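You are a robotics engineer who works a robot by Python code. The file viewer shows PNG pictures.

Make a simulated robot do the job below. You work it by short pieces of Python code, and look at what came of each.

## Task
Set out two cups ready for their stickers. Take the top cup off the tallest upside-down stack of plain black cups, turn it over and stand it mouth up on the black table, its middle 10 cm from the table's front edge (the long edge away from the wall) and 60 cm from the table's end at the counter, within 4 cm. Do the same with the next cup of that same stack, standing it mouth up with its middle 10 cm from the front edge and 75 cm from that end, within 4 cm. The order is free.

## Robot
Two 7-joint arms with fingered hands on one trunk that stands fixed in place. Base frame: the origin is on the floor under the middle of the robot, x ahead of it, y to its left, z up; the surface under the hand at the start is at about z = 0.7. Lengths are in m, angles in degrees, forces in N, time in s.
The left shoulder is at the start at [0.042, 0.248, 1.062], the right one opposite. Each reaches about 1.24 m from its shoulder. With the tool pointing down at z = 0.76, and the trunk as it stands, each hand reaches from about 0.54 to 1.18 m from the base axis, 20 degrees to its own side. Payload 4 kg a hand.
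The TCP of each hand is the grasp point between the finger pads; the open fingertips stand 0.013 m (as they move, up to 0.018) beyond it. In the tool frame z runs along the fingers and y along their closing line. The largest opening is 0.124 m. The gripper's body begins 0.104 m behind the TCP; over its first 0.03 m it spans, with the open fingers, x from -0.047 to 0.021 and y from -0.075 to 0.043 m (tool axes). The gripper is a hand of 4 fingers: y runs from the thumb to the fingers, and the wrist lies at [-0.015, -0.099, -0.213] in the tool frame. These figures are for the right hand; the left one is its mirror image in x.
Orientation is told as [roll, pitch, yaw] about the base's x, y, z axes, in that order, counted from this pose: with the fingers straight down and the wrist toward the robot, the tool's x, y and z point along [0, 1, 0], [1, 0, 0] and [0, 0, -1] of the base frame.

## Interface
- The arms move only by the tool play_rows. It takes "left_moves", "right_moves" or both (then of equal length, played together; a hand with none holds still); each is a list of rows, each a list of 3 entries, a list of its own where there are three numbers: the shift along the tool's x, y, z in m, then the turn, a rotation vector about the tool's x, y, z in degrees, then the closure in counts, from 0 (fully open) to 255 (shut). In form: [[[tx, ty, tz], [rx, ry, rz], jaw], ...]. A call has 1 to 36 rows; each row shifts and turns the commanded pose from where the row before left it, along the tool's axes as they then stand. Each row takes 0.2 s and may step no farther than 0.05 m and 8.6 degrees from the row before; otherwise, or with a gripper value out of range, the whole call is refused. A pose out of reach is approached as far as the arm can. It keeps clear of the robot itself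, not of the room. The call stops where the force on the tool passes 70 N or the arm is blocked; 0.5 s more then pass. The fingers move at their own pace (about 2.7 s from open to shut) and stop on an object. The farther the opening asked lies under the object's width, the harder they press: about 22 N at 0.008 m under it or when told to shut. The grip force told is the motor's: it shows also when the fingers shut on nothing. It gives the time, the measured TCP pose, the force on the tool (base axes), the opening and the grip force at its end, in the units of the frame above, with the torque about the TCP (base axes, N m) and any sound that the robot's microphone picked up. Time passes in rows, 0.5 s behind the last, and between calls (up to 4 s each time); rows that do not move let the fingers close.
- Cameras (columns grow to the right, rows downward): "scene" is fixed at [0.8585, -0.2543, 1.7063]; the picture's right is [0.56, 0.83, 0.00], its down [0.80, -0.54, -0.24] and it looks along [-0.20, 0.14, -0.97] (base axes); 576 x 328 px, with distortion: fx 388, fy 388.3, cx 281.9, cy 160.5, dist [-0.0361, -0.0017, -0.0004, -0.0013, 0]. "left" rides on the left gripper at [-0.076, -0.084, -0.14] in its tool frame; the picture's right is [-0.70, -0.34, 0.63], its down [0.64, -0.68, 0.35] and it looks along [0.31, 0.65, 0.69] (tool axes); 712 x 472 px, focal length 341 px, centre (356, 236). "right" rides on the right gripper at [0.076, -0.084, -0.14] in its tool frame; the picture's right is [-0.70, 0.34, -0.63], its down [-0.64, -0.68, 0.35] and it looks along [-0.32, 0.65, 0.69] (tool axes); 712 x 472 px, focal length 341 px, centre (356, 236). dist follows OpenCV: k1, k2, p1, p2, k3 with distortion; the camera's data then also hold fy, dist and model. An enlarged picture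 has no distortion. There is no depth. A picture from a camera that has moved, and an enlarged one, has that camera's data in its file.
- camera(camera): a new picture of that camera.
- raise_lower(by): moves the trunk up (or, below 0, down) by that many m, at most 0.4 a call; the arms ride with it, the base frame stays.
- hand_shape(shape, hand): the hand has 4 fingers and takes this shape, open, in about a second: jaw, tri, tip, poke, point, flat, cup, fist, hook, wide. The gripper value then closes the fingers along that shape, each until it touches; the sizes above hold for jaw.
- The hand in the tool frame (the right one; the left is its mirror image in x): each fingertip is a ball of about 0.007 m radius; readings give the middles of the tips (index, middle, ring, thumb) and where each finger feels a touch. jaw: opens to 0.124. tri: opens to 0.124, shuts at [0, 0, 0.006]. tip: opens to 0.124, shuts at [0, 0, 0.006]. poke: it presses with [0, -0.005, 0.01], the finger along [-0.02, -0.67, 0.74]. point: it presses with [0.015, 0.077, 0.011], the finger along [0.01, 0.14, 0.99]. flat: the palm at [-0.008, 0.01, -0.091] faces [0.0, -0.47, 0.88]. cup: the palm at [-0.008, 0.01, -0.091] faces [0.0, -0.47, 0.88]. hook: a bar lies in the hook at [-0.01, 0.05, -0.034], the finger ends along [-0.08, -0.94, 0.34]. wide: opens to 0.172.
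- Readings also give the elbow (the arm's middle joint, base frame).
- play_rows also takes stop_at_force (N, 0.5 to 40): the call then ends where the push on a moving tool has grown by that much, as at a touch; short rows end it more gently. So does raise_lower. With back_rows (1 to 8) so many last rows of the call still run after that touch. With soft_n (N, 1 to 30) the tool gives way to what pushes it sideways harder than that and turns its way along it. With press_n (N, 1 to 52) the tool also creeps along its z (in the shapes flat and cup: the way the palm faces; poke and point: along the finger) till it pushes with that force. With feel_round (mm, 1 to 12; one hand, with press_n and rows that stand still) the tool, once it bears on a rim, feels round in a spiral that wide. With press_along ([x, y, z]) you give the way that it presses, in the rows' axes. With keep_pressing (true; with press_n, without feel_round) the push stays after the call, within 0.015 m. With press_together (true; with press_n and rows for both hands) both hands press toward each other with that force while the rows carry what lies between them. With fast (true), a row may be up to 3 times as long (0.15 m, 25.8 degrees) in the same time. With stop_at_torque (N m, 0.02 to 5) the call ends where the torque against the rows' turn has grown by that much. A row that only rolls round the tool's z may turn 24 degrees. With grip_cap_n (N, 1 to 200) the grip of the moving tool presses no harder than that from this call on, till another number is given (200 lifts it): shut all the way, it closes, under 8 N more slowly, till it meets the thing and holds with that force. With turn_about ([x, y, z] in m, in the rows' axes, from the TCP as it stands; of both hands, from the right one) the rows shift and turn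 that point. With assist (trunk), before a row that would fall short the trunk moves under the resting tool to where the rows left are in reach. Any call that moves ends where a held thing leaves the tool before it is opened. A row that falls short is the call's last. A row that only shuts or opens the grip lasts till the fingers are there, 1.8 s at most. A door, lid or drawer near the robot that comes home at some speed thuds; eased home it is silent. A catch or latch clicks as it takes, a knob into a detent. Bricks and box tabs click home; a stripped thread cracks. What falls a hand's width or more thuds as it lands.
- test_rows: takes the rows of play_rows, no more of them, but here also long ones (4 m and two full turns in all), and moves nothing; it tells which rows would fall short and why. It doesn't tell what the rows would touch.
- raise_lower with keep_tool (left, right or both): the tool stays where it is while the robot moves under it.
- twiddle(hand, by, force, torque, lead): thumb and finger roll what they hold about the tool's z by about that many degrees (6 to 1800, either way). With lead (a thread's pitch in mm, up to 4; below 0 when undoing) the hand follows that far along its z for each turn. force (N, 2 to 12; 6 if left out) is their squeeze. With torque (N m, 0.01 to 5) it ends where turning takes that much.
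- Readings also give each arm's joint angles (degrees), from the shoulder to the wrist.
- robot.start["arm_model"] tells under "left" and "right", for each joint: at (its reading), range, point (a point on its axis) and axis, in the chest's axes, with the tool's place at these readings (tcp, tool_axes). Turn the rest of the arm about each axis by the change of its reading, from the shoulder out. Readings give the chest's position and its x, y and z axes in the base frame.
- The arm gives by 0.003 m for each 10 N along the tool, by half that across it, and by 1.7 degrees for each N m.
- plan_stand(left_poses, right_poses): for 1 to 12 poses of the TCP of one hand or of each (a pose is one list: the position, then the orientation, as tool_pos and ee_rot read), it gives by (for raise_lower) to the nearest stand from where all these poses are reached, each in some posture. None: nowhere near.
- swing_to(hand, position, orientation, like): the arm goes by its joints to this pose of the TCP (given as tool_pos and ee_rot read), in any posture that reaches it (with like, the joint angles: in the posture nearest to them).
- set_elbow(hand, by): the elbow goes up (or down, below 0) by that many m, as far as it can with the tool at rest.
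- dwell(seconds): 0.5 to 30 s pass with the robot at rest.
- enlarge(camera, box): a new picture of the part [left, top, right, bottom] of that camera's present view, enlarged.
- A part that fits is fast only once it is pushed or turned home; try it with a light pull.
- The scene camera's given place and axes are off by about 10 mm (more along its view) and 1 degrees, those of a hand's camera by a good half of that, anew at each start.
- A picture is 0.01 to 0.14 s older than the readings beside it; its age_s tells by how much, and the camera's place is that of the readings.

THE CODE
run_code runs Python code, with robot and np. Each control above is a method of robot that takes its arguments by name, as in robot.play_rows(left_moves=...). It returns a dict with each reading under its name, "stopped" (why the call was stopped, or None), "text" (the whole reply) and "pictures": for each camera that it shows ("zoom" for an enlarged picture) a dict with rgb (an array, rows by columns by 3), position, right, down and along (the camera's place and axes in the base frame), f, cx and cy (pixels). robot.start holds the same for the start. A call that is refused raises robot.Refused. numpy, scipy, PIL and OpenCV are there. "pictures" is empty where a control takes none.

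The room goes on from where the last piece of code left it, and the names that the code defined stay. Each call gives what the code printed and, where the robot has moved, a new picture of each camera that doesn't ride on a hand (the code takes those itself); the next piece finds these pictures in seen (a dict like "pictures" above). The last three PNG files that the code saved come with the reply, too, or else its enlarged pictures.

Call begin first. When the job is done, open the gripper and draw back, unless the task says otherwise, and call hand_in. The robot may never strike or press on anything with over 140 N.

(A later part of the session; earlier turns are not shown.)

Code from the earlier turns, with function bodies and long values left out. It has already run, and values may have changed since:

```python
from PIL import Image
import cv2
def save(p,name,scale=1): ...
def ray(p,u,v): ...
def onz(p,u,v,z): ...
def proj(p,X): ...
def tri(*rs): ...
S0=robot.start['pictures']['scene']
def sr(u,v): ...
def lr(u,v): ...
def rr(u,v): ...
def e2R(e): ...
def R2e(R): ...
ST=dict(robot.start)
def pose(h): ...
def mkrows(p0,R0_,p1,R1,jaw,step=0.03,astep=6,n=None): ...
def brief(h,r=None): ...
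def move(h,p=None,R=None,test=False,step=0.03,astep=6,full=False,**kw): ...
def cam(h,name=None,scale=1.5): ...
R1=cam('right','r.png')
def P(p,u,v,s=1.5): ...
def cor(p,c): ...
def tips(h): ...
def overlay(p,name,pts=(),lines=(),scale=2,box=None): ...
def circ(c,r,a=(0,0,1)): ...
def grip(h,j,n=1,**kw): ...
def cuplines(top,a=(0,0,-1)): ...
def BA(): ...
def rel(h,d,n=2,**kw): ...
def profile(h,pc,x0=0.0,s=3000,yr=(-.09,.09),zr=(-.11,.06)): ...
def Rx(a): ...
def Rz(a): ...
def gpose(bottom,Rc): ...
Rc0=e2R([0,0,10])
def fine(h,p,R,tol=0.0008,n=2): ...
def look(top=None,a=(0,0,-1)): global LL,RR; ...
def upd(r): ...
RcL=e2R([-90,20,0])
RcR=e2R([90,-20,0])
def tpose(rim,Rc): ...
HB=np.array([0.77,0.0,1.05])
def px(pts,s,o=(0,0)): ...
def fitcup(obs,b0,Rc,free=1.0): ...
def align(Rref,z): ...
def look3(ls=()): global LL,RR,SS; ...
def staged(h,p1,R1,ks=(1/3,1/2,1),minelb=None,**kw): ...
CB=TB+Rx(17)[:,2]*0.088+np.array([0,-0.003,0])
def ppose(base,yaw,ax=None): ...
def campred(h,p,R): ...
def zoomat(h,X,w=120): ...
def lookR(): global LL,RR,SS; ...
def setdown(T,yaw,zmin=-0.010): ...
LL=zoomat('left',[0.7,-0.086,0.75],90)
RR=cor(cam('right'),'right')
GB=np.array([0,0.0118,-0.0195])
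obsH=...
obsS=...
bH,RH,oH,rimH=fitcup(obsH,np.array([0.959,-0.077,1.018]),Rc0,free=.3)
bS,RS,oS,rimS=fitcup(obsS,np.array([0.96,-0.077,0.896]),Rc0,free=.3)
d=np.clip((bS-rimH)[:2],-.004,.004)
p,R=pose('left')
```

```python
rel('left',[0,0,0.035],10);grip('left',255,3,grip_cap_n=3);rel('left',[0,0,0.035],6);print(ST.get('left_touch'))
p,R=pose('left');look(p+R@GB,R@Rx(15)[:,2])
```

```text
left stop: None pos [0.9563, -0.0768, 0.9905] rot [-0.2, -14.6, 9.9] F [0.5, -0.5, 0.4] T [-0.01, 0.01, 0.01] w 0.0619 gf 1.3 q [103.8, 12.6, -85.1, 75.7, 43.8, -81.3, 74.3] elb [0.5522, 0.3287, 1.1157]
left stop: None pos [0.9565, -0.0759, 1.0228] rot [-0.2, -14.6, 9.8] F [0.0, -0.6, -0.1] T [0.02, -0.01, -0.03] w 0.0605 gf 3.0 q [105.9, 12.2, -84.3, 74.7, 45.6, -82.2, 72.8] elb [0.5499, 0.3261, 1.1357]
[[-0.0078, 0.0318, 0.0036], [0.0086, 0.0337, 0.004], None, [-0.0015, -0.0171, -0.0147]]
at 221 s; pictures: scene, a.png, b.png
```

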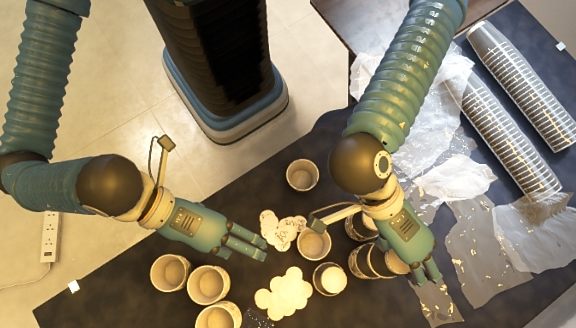

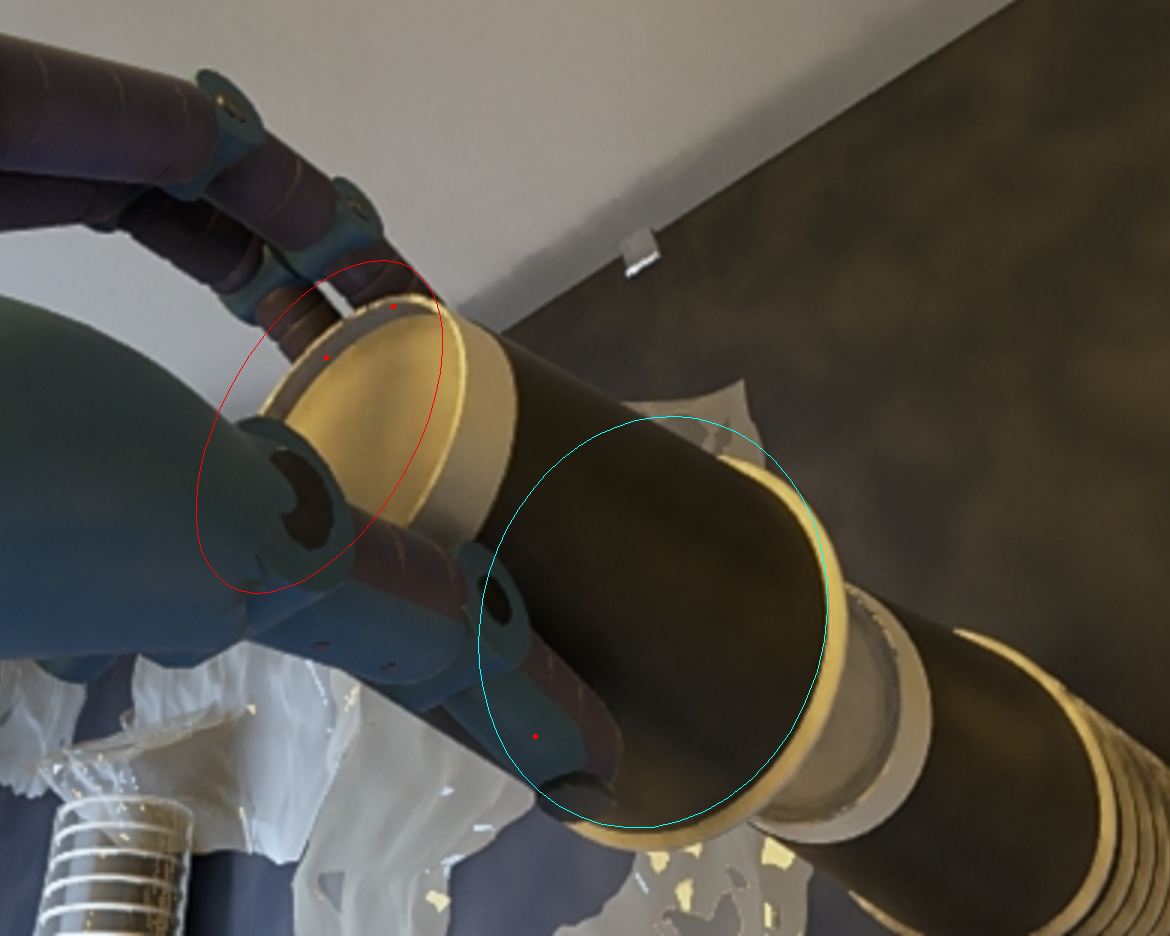

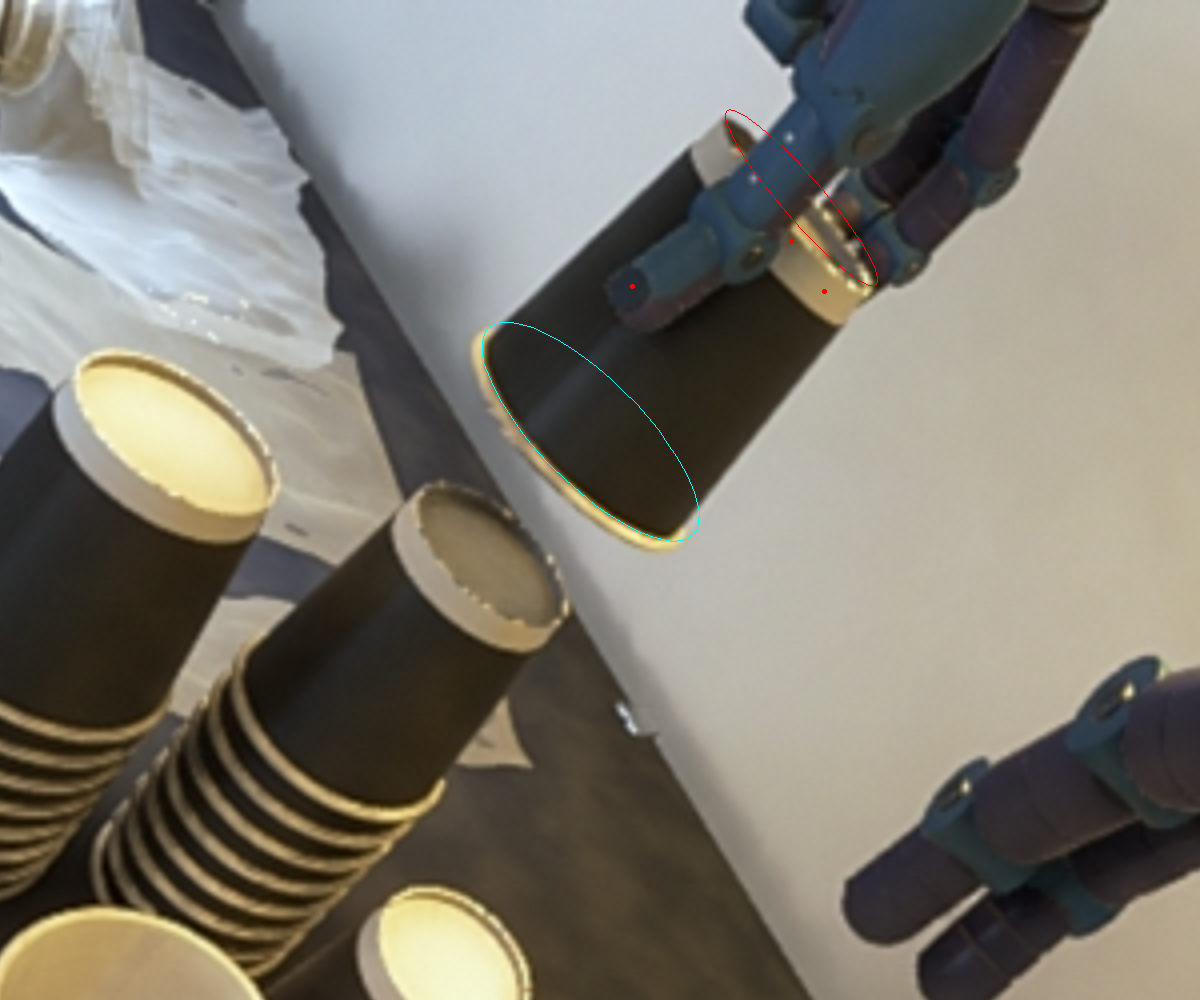

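```python
move('left',[0.88,-0.03,1.07],step=0.015)
upd(robot.set_elbow(hand='left',by=-0.06));brief('left')
pL,RL=gpose(HB,RcL)
t=move('left',pL,RL,test=True)
assert 'every row' in t['text']
staged('left',pL,RL,ks=(1/5,1/4,1/3,1/2,1),minelb=0.88,step=0.015,astep=4);print(ST.get('left_touch'))
grip('right',0)
pR,RR_=tpose(HB+[0,-0.094-0.10,0],RcR)
t=move('right',pR,RR_,test=True)
assert 'every row' in t['text']
staged('right',pR,RR_)
LL=cor(cam('left'),'left');RR=cor(cam('right'),'right')
p,R=pose('left');b=p+R@np.array([0.002,0.007,-0.012]);a=R@Rx(16)[:,2]
overlay(LL,'a.png',[(tips('right'),'red')],cuplines(b,a),3,[260,200,680,472])
overlay(RR,'b.png',[(tips('left'),'red')],cuplines(b,a),4,[100,280,340,472])
```

```text
left stop: None pos [0.879, -0.0316, 1.0708] rot [-0.2, -14.6, 9.8] F [-0.3, 0.2, -1.2] T [0.03, -0.01, 0.0] w 0.0612 gf 3.2 q [108.0, 20.0, -81.4, 89.3, 48.0, -89.8, 75.3] elb [0.5338, 0.3928, 1.1562]
left stop: None pos [0.8785, -0.0312, 1.0724] rot [-0.3, -14.8, 9.9] F [0.9, 0.0, -0.2] T [0.01, 0.04, 0.0] w 0.0612 gf 3.0 q [102.3, 18.7, -72.7, 89.3, 41.9, -94.6, 70.6] elb [0.5397, 0.3814, 1.1041]
every row is in reach
left fingertips at the last pose, as now bent (base frame): [[0.804, -0.018, 1.046], [0.799, -0.017, 1.03], [0.731, 0.046, 1.038], [0.732, -0.038, 1.064]]
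left stop: None pos [0.856, -0.03, 1.0681] rot [-17.9, -9.4, 15.2] F [-0.1, 0.6, -0.6] T [0.01, 0.0, -0.03] w 0.0612 gf 3.0 q [95.9, 22.9, -64.5, 95.6, 44.7, -90.7, 81.4] elb [0.5337, 0.4214, 1.0551]
left stop: None pos [0.8337, -0.0279, 1.0634] rot [-34.5, -2.3, 18.6] F [0.9, -0.3, 0.2] T [0.02, 0.0, 0.0] w 0.0612 gf 2.5 q [88.7, 26.7, -57.5, 101.7, 46.9, -84.8, 92.5] elb [0.5152, 0.4532, 1.001]
left stop: None pos [0.8107, -0.0246, 1.0603] rot [-50.9, 4.9, 20.0] F [0.4, -0.4, -0.6] T [0.02, -0.05, 0.01] w 0.0612 gf 2.5 q [80.4, 29.8, -51.0, 107.9, 47.1, -76.9, 103.8] elb [0.492, 0.4826, 0.9411]
left stop: None pos [0.7878, -0.0236, 1.0556] rot [-67.5, 12.4, 18.8] F [-0.1, -0.2, -0.7] T [-0.01, 0.01, 0.02] w 0.0612 gf 3.2 q [70.8, 31.4, -44.7, 113.3, 45.4, -67.6, 114.6] elb [0.4563, 0.4956, 0.8788]
left stop: None pos [0.788, -0.0236, 1.0554] rot [-67.5, 12.4, 18.8] F [-0.3, -1.0, 0.1] T [0.02, 0.03, 0.0] w 0.0612 gf 2.7 q [77.8, 36.2, -54.0, 113.3, 47.5, -61.9, 120.8] elb [0.459, 0.5331, 0.9316]
left stop: None pos [0.7636, -0.0231, 1.0536] rot [-84.4, 19.3, 16.0] F [0.7, -0.2, 0.2] T [0.01, 0.01, 0.04] w 0.0612 gf 3.4 q [67.5, 36.6, -48.0, 118.1, 40.8, -53.4, 134.0] elb [0.4244, 0.5361, 0.863]
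left stop: None pos [0.7649, -0.0237, 1.0523] rot [-84.6, 19.3, 16.1] F [-0.5, 0.3, -0.3] T [0.03, 0.0, 0.01] w 0.0612 gf 3.2 q [74.8, 40.8, -57.3, 118.1, 40.0, -48.5, 141.5] elb [0.4309, 0.5642, 0.9157]
[[-0.007, 0.0331, 0.0038], [0.0078, 0.0339, 0.004], None, [-0.0015, -0.0164, -0.0149]]
every row is in reach
right fingertips at the last pose, as now bent (base frame): [[0.825, -0.186, 1.079], [0.831, -0.187, 1.063], [0.745, -0.232, 1.015], [0.703, -0.15, 1.025]]
right stop: None pos [0.7604, -0.2579, 1.0292] rot [30.7, -25.2, 15.8] F [-0.2, -0.6, 0.4] T [-0.01, -0.03, -0.02] w 0.1236 gf 0.2 q [53.0, 43.3, -13.7, 112.3, 72.0, -67.4, 26.0] elb [0.3342, -0.5975, 0.8159]
right stop: None pos [0.7639, -0.214, 1.0377] rot [64.3, -26.5, -2.3] F [-0.6, -0.6, 0.9] T [-0.02, -0.01, 0.01] w 0.1236 gf 0.0 q [42.4, 33.5, -5.4, 114.3, 71.6, -52.9, 39.7] elb [0.3147, -0.5325, 0.7249]
right stop: None pos [0.7608, -0.1695, 1.0481] rot [96.0, -19.1, -17.8] F [0.5, -0.2, -0.6] T [0.01, 0.0, 0.04] w 0.1236 gf 0.1 q [34.4, 17.7, -0.7, 116.7, 65.1, -39.5, 52.9] elb [0.2926, -0.4076, 0.6349]
at 242 s; pictures: scene, a.png, b.png
```

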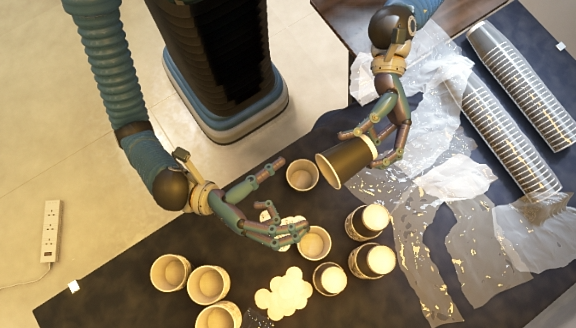

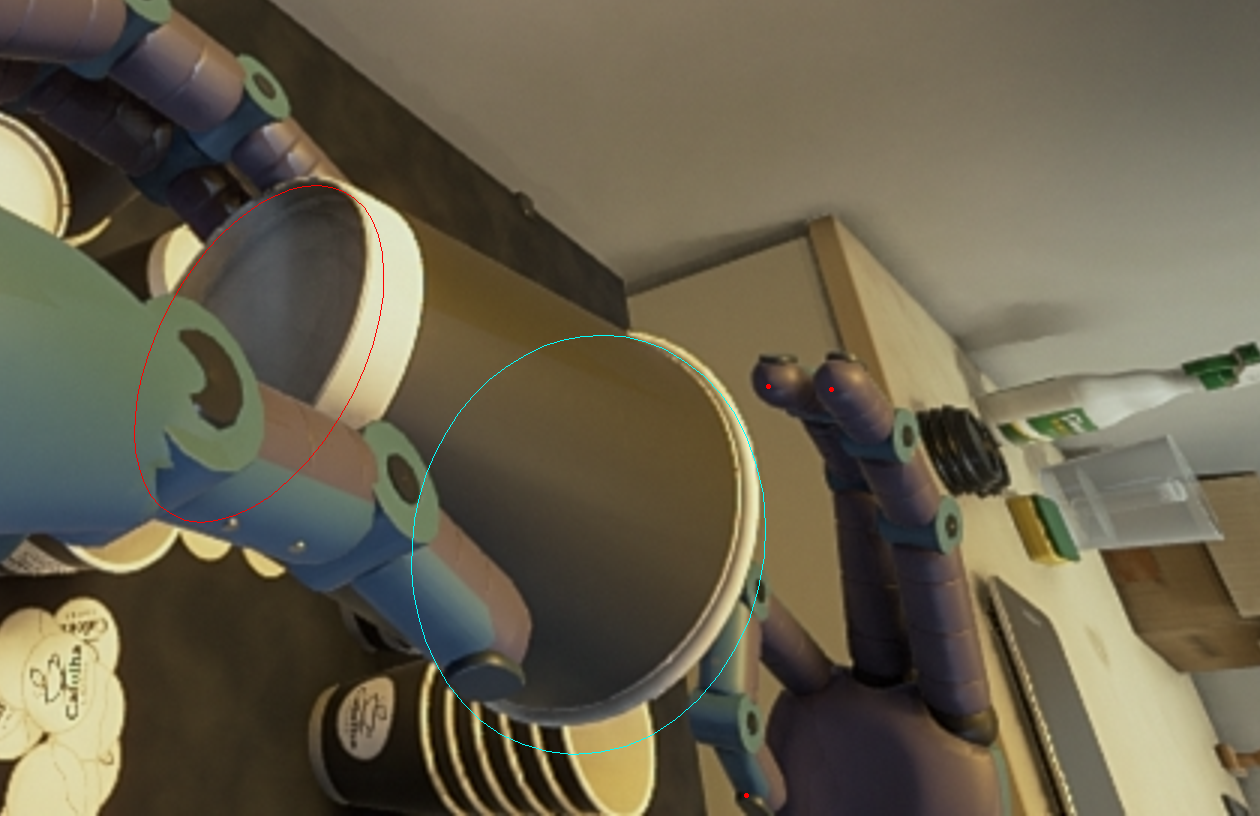

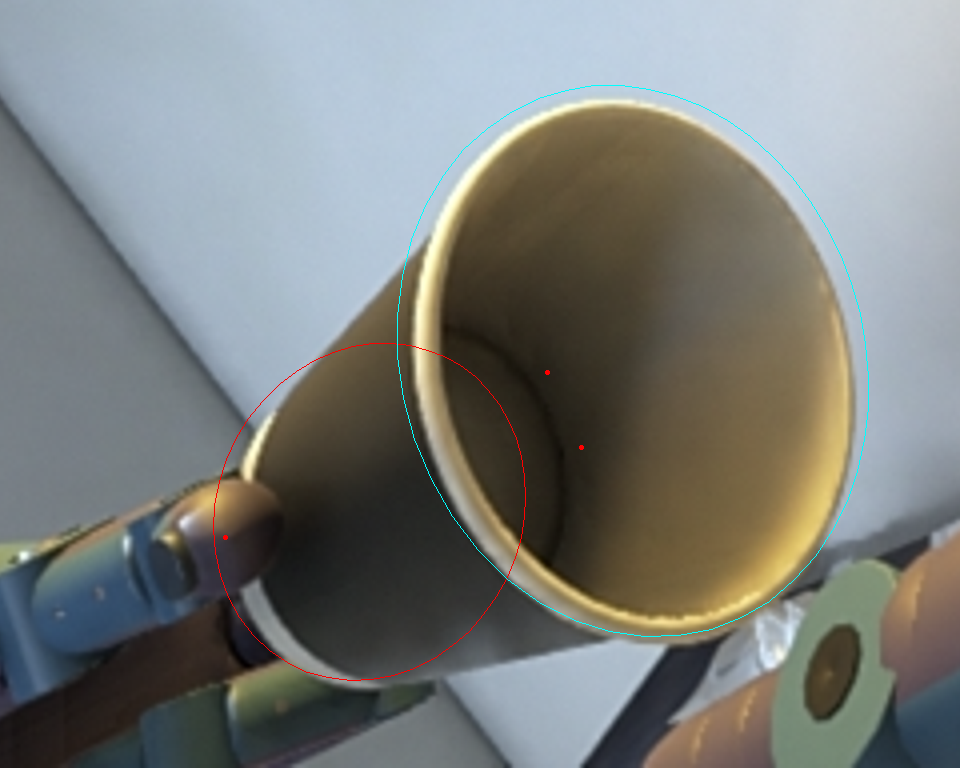

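```python
obs=[(RR,'rim',px([(414,340),(435,225),(500,135),(610,98),(730,145),(820,260),(855,400),(825,545),(760,618),(680,646),(560,610),(460,510)],4,(100,280))),
(RR,'bot',px([(240,470),(270,415),(243,600),(290,658),(370,688)],4,(100,280))),
(LL,'rim',px([(630,330),(695,355),(742,420),(760,500),(740,600),(685,678),(590,724),(510,716)],3,(260,200))),
(LL,'bot',px([(190,270),(245,205),(312,178),(355,200),(368,265),(350,340),(315,405)],3,(260,200)))]
b,Rc,o,rim=fitcup(obs,b,R@Rx(15),free=.5)
print('in left tool',R.T@(b-p),R.T@Rc[:,2])
rimL=R.T@(rim-p);ax=Rc[:,2];RcT=align(RcR,-ax)
pR,RR_=tpose(rim+ax*0.05,RcT);move('right',pR,RR_,step=0.015)
p,R=pose('left');rim=p+R@rimL
pR,RR_=tpose(rim,RcT);move('right',pR,RR_,step=0.008,stop_at_force=3);fine('right',pR,RR_,tol=0.0012)
grip('right',55,grip_cap_n=2.5);brief('right');brief('left');print(ST.get('right_touch'),ST.get('left_touch'))
look3([(o['bot'],'red'),(o['rim'],'cyan')])
```

```text
rms 1.369551788462257 base [ 0.7674 -0.0071  1.0487] axis [-0.0116 -0.9998  0.0145] rim [ 0.7664 -0.0947  1.05  ] oval [0.0018 0.0022] dim [0.0275 0.0396 0.0876]
in left tool [ 0.0029  0.0086 -0.0138] [-0.0094 -0.2755  0.9613]
right stop: None pos [0.7602, -0.1202, 1.0479] rot [95.2, -19.4, -18.5] F [0.1, -0.8, 0.9] T [-0.01, -0.06, -0.02] w 0.1236 gf 0.1 q [34.8, 13.6, -3.4, 118.2, 56.3, -40.2, 56.4] elb [0.299, -0.3708, 0.6297]
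right stop: None pos [0.7606, -0.0729, 1.0475] rot [95.2, -19.4, -18.5] F [0.2, 1.2, -0.6] T [0.02, -0.01, 0.01] w 0.1236 gf 0.0 q [35.6, 11.3, -7.9, 118.5, 49.1, -38.8, 60.6] elb [0.3057, -0.3455, 0.627]
err [-0.0004  0.0007 -0.0006]
right stop: None pos [0.7595, -0.0704, 1.0467] rot [95.2, -19.4, -18.5] F [0.8, 1.0, -0.7] T [0.0, 0.01, 0.03] w 0.0971 gf 0.1 q [35.5, 11.2, -8.0, 118.5, 49.0, -38.8, 60.6] elb [0.3059, -0.3434, 0.6245]
left stop: None pos [0.7641, -0.0216, 1.0522] rot [-84.6, 19.3, 16.0] F [0.3, -0.7, 0.7] T [0.03, 0.01, -0.03] w 0.0612 gf 2.9 q [74.7, 40.8, -57.3, 118.0, 40.2, -48.5, 141.3] elb [0.4309, 0.5642, 0.9157]
None [[-0.0074, 0.0325, 0.0036], [0.0077, 0.0334, 0.004], None, [-0.0022, -0.017, -0.0146]]
at 248 s; pictures: scene, a.png, b.png, c.png
```

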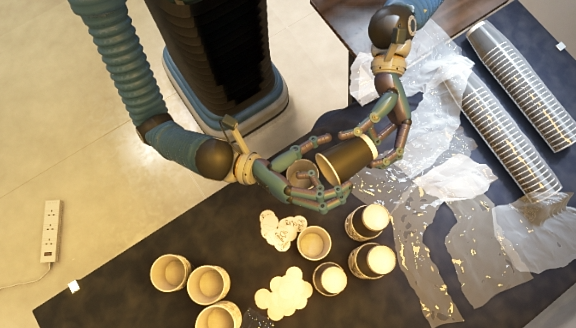

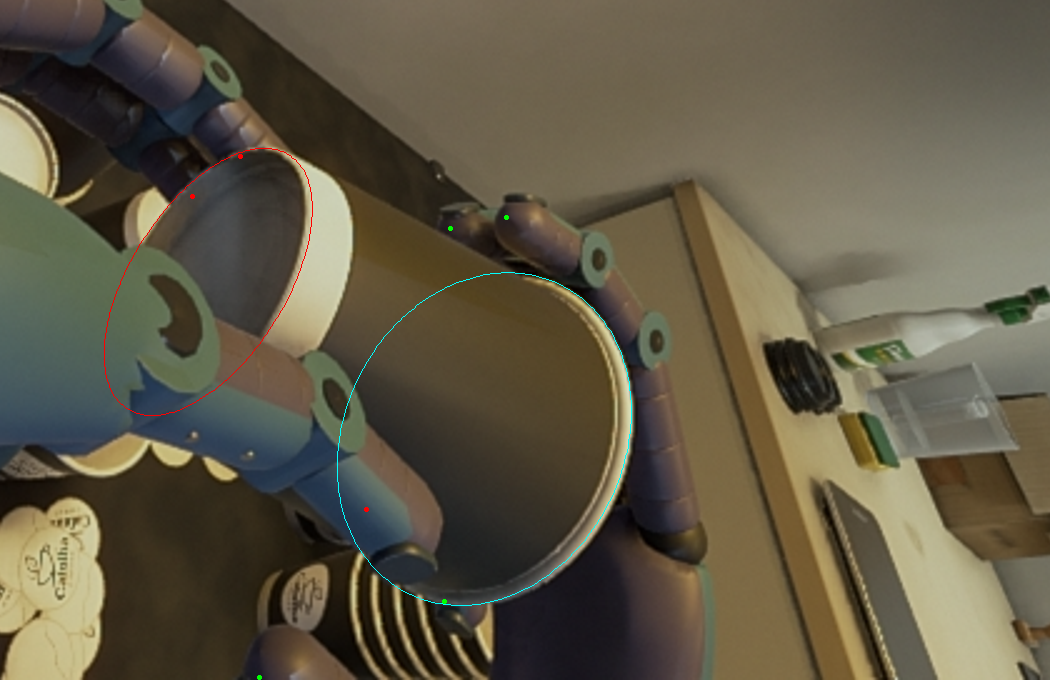

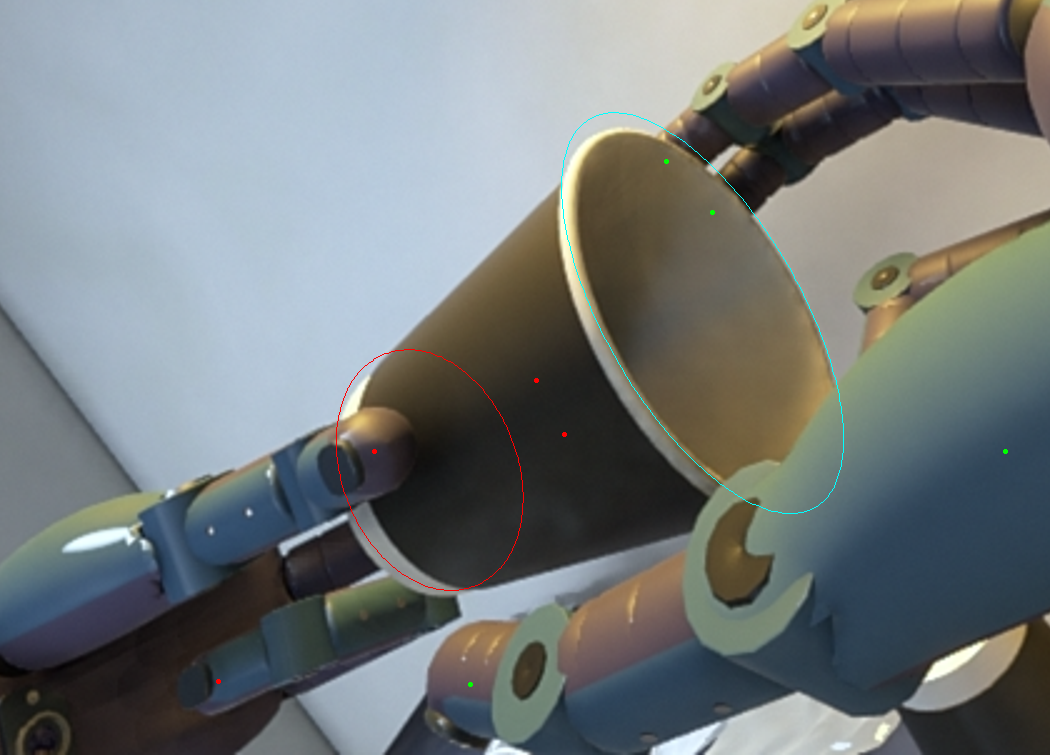

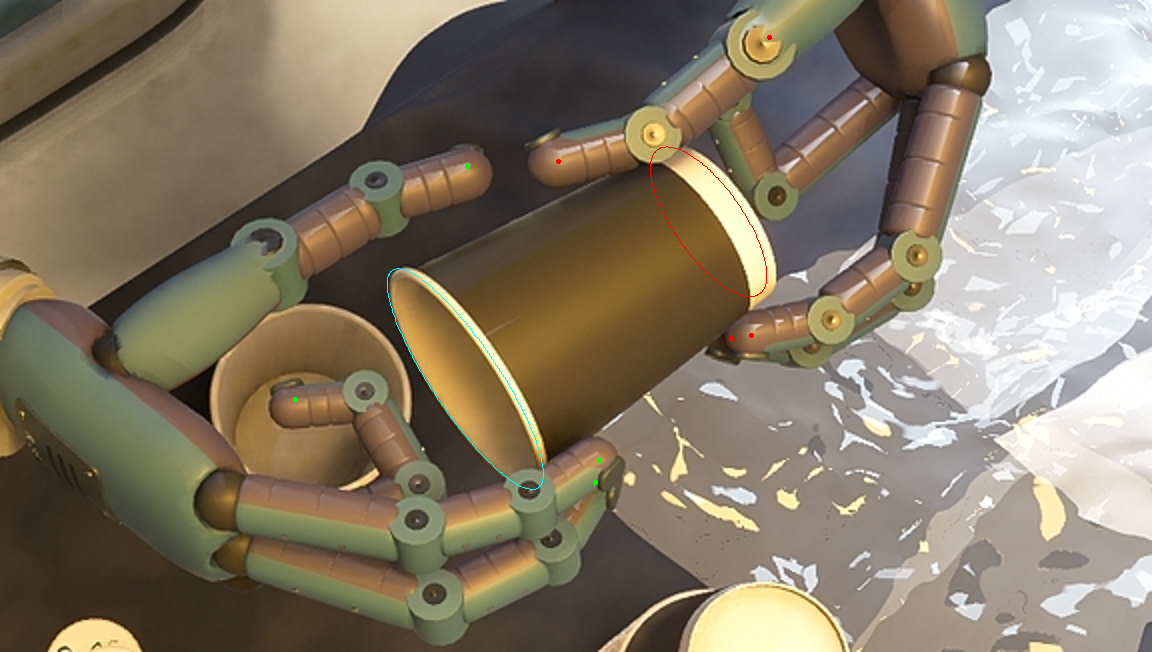

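```python
grip('right',255,grip_cap_n=2.5);grip('right',255,5);brief('right');brief('left');print(ST.get('right_touch'),ST['right_fingertips'],ST.get('left_touch'))
look3()
```

```text
right stop: None pos [0.7595, -0.0703, 1.0468] rot [95.2, -19.4, -18.6] F [-0.6, 0.6, 0.2] T [0.0, 0.02, 0.02] w 0.0803 gf 2.8 q [35.5, 11.2, -8.0, 118.5, 48.9, -38.8, 60.6] elb [0.3059, -0.3434, 0.6245]
left stop: None pos [0.7641, -0.0217, 1.0522] rot [-84.4, 19.4, 16.1] F [0.6, -0.7, -0.6] T [0.01, 0.01, 0.01] w 0.0609 gf 2.9 q [74.7, 40.8, -57.3, 118.0, 40.1, -48.6, 141.4] elb [0.4309, 0.5642, 0.9157]
[[0.0067, 0.0432, -0.0028], [-0.0085, 0.0402, 0.0027], None, [0.0031, -0.0217, -0.0277]] [[0.0095, 0.0462, 0.0049], [-0.0093, 0.0454, 0.0049], [-0.0231, -0.0106, -0.0725], [0.0002, -0.0491, 0.0038]] [[-0.0068, 0.0313, 0.0031], [0.0086, 0.0328, 0.0042], None, [-0.0028, -0.0156, -0.0145]]
at 251 s; pictures: scene, a.png, b.png, c.png
```

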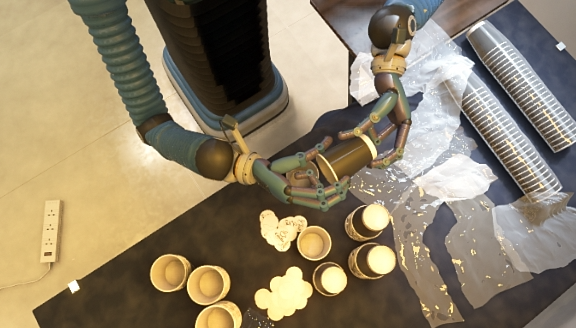

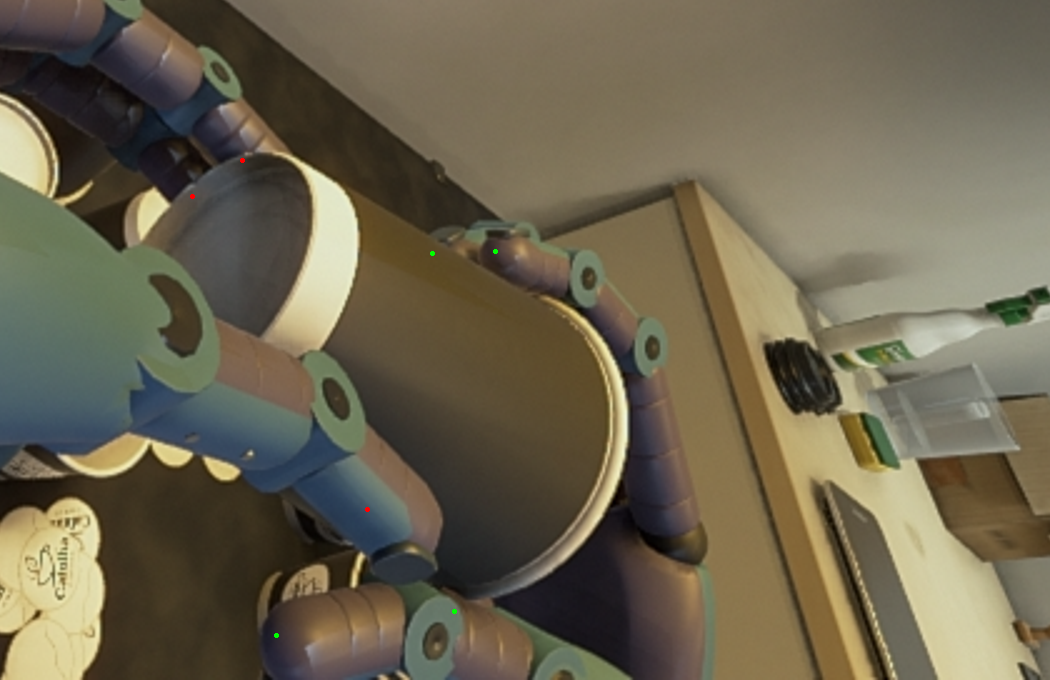

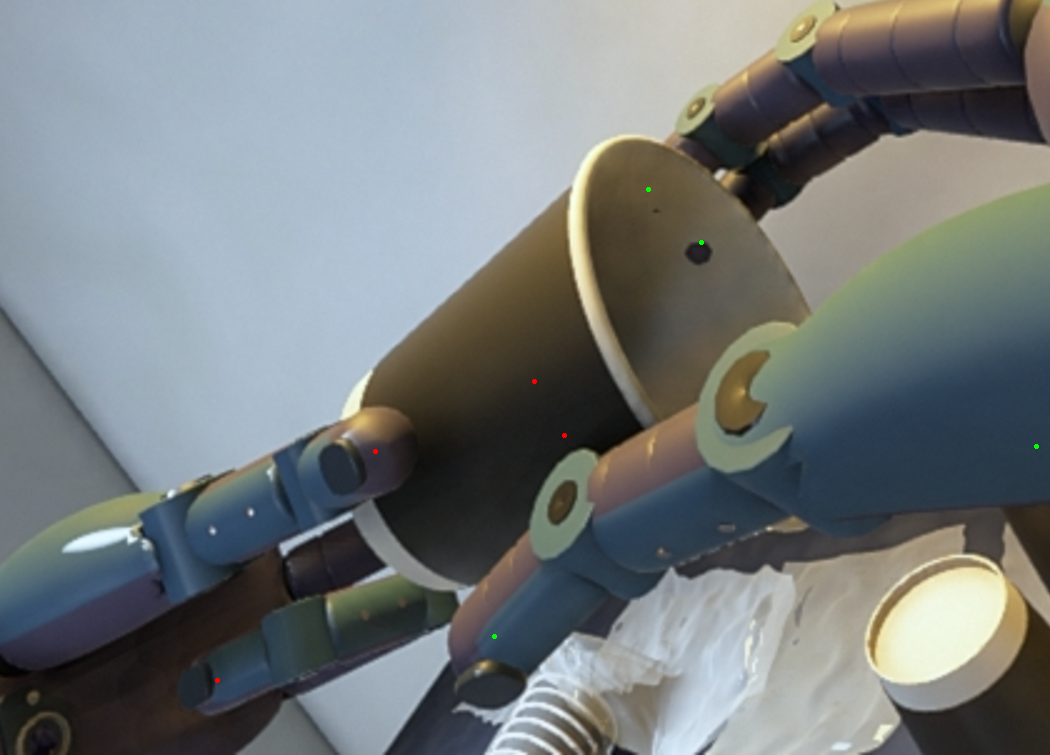

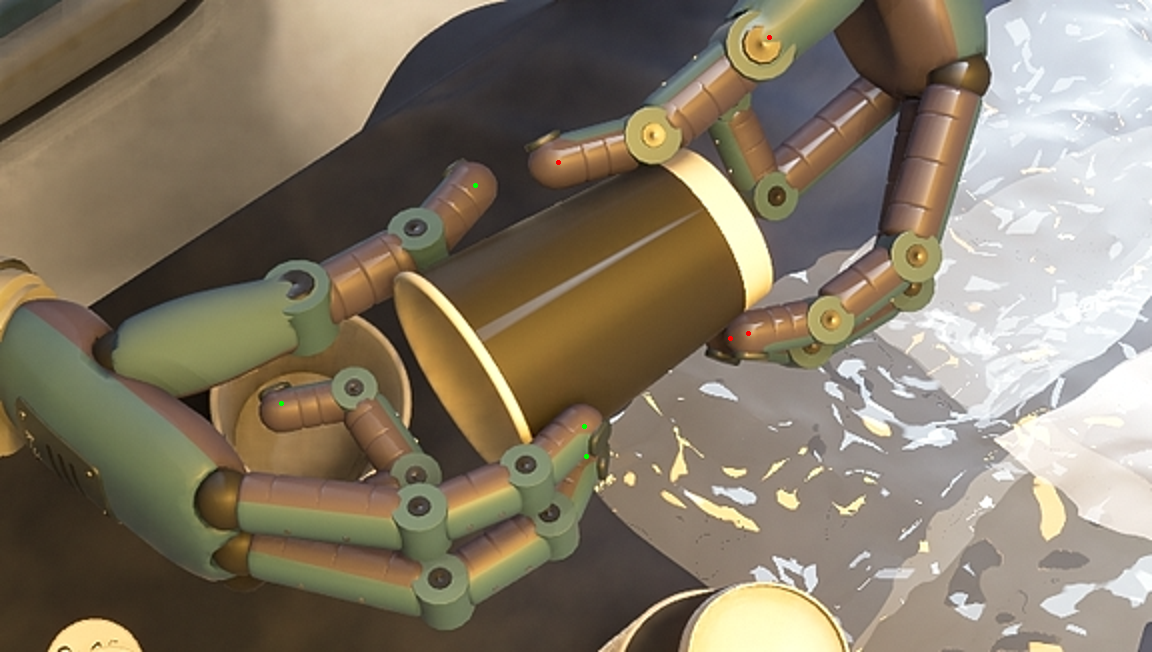

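```python
grip('left',100,2);grip('left',40);print(ST.get('left_touch'),ST.get('right_touch'),ST['right_gripper_width'])
rel('left',[0,0.07,0],6);brief('right');print(ST.get('right_touch'))
RR=cor(cam('right'),'right');overlay(RR,'b.png',[],[],2.5,[100,170,520,472])
def topview(pc,z=0.705,xr=(0.56,0.90),yr=(-0.40,0.0),s=2200):
    ys=np.arange(yr[1],yr[0],-1/s);xs=np.arange(xr[1],xr[0],-1/s)
    Y,X=np.meshgrid(ys,xs);Pw=np.c_[X.ravel(),Y.ravel(),np.full(X.size,z)]-pc['position'];d=Pw@pc['along']
    x=(Pw@pc['right'])/d;y=(Pw@pc['down'])/d
    if 'dist' in pc:
        k=pc['dist'];r2=x*x+y*y;g=1+k[0]*r2+k[1]*r2*r2;x,y=x*g+2*k[2]*x*y+k[3]*(r2+2*x*x),y*g+k[2]*(r2+2*y*y)+2*k[3]*x*y
    u=(pc['f']*x+pc['cx']).reshape(X.shape).astype(np.float32);v=(pc.get('fy',pc['f'])*y+pc['cy']).reshape(X.shape).astype(np.float32)
    im=cv2.remap(np.asarray(pc['rgb']).astype(np.uint8),u,v,cv2.INTER_CUBIC)
    return im,(lambda p:(int((yr[1]-p[1])*s),int((xr[1]-p[0])*s))),s
T1=np.array([0.688,-0.247,0.704])
ims=[]
for pc in(cor(R1,'right'),cor(S0,'scene')):
    im,f,s=topview(pc)
    cv2.circle(im,f((0.699,-0.238)),int(.04*s),(0,255,0),1);cv2.circle(im,f((0.699,-0.238)),2,(0,255,0),-1);cv2.circle(im,f(T1),int(.028*s),(255,0,0),1)
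    cv2.line(im,f((0.599,0)),f((0.599,-.4)),(0,255,255),1);ims.append(im)
Image.fromarray(np.hstack(ims)).save('a.png')
```

```text
None [[0.0078, 0.0441, -0.0057], [-0.0081, 0.0414, 0.0027], None, [0.0028, -0.0251, -0.0294]] 0.0812
left stop: None pos [0.7631, 0.0476, 1.0536] rot [-84.6, 19.2, 15.9] F [-0.5, -0.1, 0.5] T [0.01, 0.0, -0.01] w 0.1045 gf 0.1 q [74.0, 48.6, -56.2, 119.2, 46.6, -43.5, 137.3] elb [0.3831, 0.6187, 0.9329]
right stop: None pos [0.7594, -0.0701, 1.0468] rot [95.2, -19.4, -18.5] F [0.6, -0.6, 0.4] T [0.01, -0.01, 0.03] w 0.0812 gf 2.5 q [35.5, 11.2, -8.0, 118.5, 49.1, -38.7, 60.6] elb [0.3059, -0.3434, 0.6245]
[[0.0071, 0.0446, -0.0047], [-0.0083, 0.0407, 0.0023], None, [0.0032, -0.0244, -0.0292]]
at 256 s; pictures: scene, b.png, a.png
```

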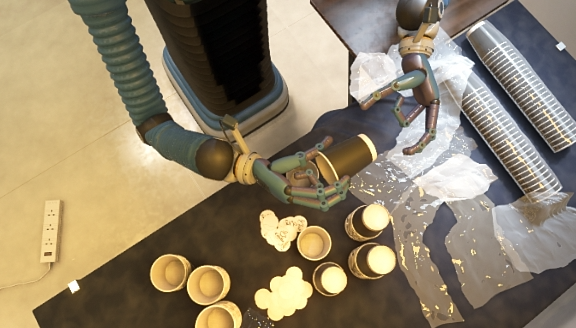

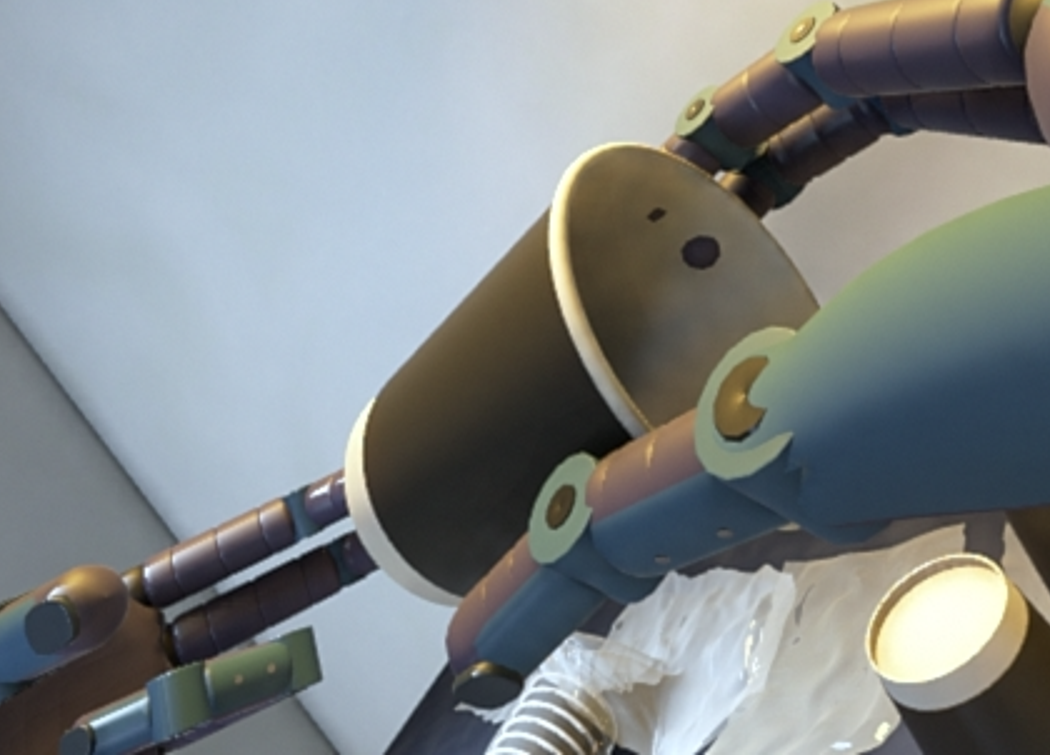

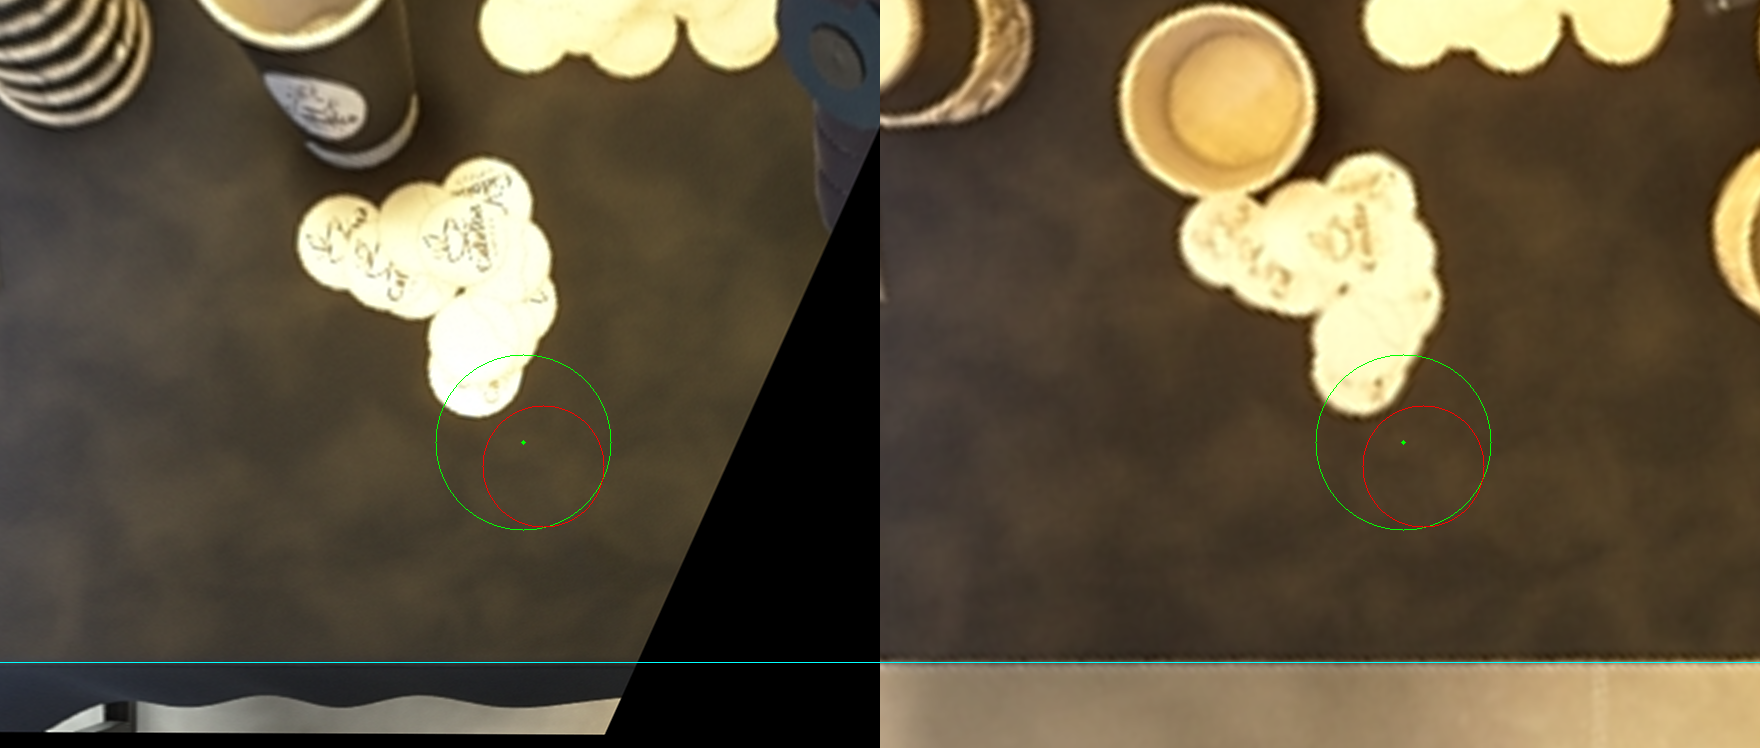

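```python
T1=np.array([0.687,-0.248,0.704])
staged('left',[.70,.16,1.02],e2R([-30,0,-40]),minelb=0.88)
p1,R1_=ppose(T1+[0,0.03,.2],15)
t=move('right',p1,R1_,test=True);assert 'every row' in t['text']
staged('right',p1,R1_,astep=4);print(ST.get('right_touch'))
p1,R1_=ppose(T1+[0,0,.04],15);move('right',p1,R1_,step=0.015);print(ST.get('right_touch'))
move('left',[.70,.04,1.0],e2R([-30,0,-40]))
lookR()
```

```text
left stop: None pos [0.7417, 0.0851, 1.041] rot [-68.6, 6.6, -0.6] F [-0.9, -0.4, 0.2] T [-0.02, 0.0, -0.03] w 0.1045 gf 0.0 q [84.1, 54.9, -65.1, 113.5, 82.4, -36.2, 87.1] elb [0.3609, 0.6556, 0.9977]
left stop: None pos [0.7204, 0.123, 1.0309] rot [-49.8, 0.2, -19.7] F [0.3, 0.3, -0.7] T [0.0, 0.0, 0.0] w 0.1045 gf 0.1 q [86.2, 54.1, -62.8, 107.6, 103.0, -51.2, 46.5] elb [0.368, 0.6496, 1.0125]
left stop: None pos [0.7008, 0.1587, 1.0205] rot [-30.2, -0.2, -40.1] F [-0.7, 0.4, 0.3] T [-0.03, -0.01, 0.0] w 0.1045 gf 0.1 q [90.1, 52.1, -63.1, 104.2, 107.3, -67.6, 20.7] elb [0.3825, 0.6381, 1.0328]
every row is in reach
right fingertips at the last pose, as now bent (base frame): [[0.725, -0.2, 0.978], [0.729, -0.217, 0.978], [0.661, -0.252, 1.035], [0.639, -0.233, 0.951]]
right stop: None pos [0.7333, -0.1205, 1.0208] rot [64.0, -24.7, -7.3] F [0.7, 0.1, -0.2] T [0.01, -0.01, -0.04] w 0.0812 gf 2.4 q [40.9, 27.4, -11.2, 122.9, 50.5, -55.4, 55.5] elb [0.3201, -0.4847, 0.6948]
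right stop: None pos [0.7097, -0.1715, 0.9953] rot [30.9, -24.1, 4.9] F [-0.3, -0.6, 0.7] T [-0.02, 0.01, -0.03] w 0.0812 gf 2.6 q [49.5, 39.2, -18.6, 126.2, 49.4, -72.2, 48.1] elb [0.3345, -0.5677, 0.7804]
right stop: None pos [0.6821, -0.217, 0.9711] rot [0.1, -16.8, 15.3] F [-0.1, 0.3, 0.2] T [0.02, -0.01, 0.02] w 0.0812 gf 2.4 q [59.1, 45.6, -29.6, 129.1, 45.8, -88.9, 38.0] elb [0.3534, -0.6077, 0.8529]
[[0.0067, 0.0439, -0.0036], [-0.0079, 0.0417, 0.0028], None, [0.0033, -0.0259, -0.0292]]
right stop: None pos [0.6837, -0.2497, 0.8096] rot [0.0, -16.7, 14.8] F [0.0, -0.6, 0.3] T [-0.02, 0.01, -0.04] w 0.0812 gf 2.7 q [40.9, 51.5, -30.6, 128.8, 35.4, -71.7, 37.4] elb [0.2466, -0.6437, 0.7974]
[[0.0071, 0.044, -0.0042], [-0.0081, 0.0411, 0.0032], None, [0.0031, -0.0246, -0.0293]]
left stop: None pos [0.7003, 0.0395, 1.0012] rot [-29.8, 0.3, -39.8] F [0.0, -0.1, 0.1] T [0.02, 0.0, 0.01] w 0.1045 gf 0.1 q [92.0, 42.9, -67.6, 105.1, 99.5, -63.5, 30.9] elb [0.4461, 0.5771, 1.0324]
base [ 0.6874 -0.249   0.7442] [0.0034 0.0009 1.    ]
at 273 s; pictures: scene, a.png, b.png
```

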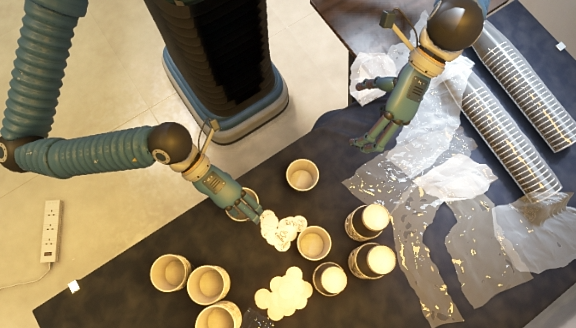

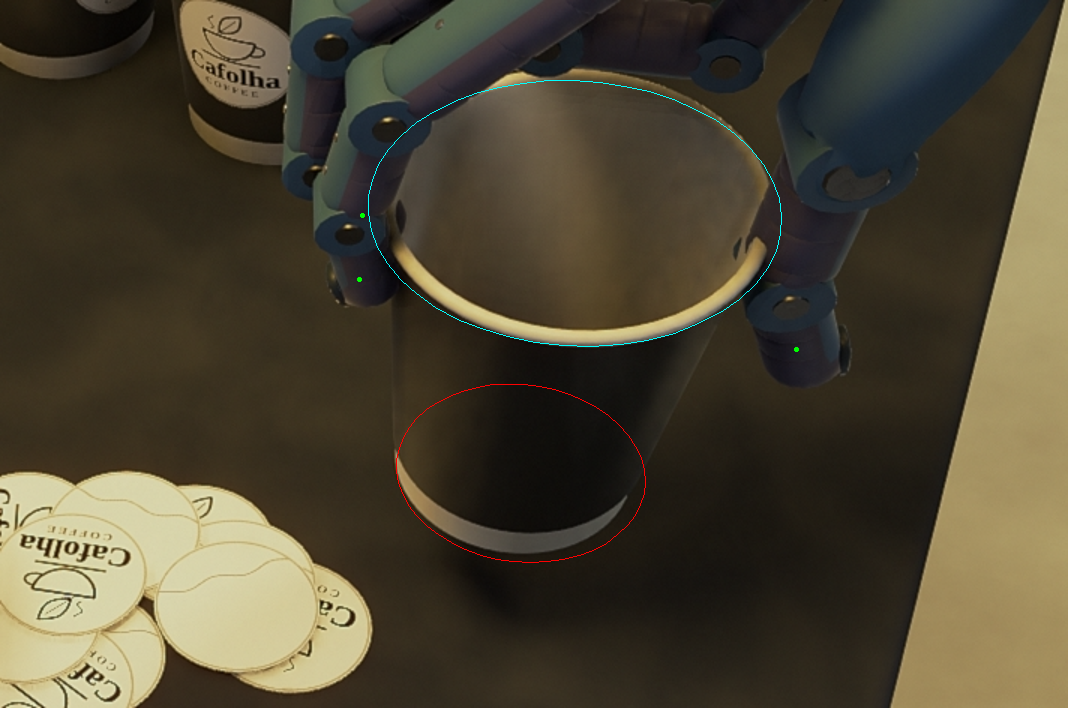

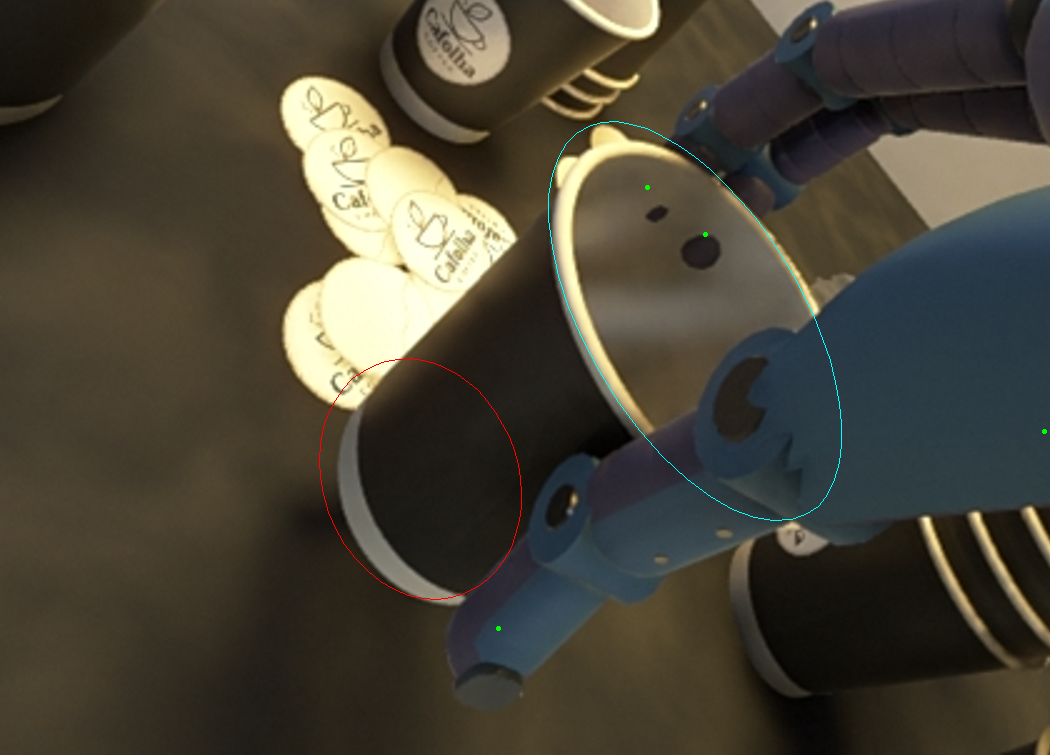

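```python
p,R=pose('right')
obs=[(LL,'rim',px([(392,235),(440,300),(520,338),(590,346),(670,330),(740,285),(520,72),(620,72),(710,108)],1.5)),
(LL,'bot',px([(398,470),(430,520),(480,547),(530,553),(580,542),(620,510)],1.5)),
(RR,'rim',px([(550,245),(565,175),(620,140),(690,160),(760,225),(815,305),(570,330),(610,400),(640,435)],2.5,(100,170))),
(RR,'bot',px([(338,470),(350,420),(352,530),(385,575),(425,599),(455,604)],2.5,(100,170)))]
obs[0]=(LL,'rim',obs[0][2]);
b,Rc,o,rim=fitcup(obs,p+R@CB,R@Rx(17)@np.diag([-1,1,-1]),free=.3)
axT=R.T@-Rc[:,2];print('axis in tool',axT,'base in tool',R.T@(b-p),'CB',CB,'tilt',np.degrees(np.arccos(Rc[2,2])))
```

```text
rms 0.9972505941376908 base [ 0.6904 -0.2545  0.7427] axis [-0.0292  0.0247  0.9993] rim [ 0.6879 -0.2523  0.8312] oval [0.0013 0.0017] dim [0.0284 0.0396 0.0886]
axis in tool [-0.0314 -0.2678  0.963 ] base in tool [-0.0061 -0.0143  0.066 ] CB [ 0.     -0.0153  0.0642] tilt 2.1923105085640184
at 273 s; pictures: none, as the robot has not moved
```

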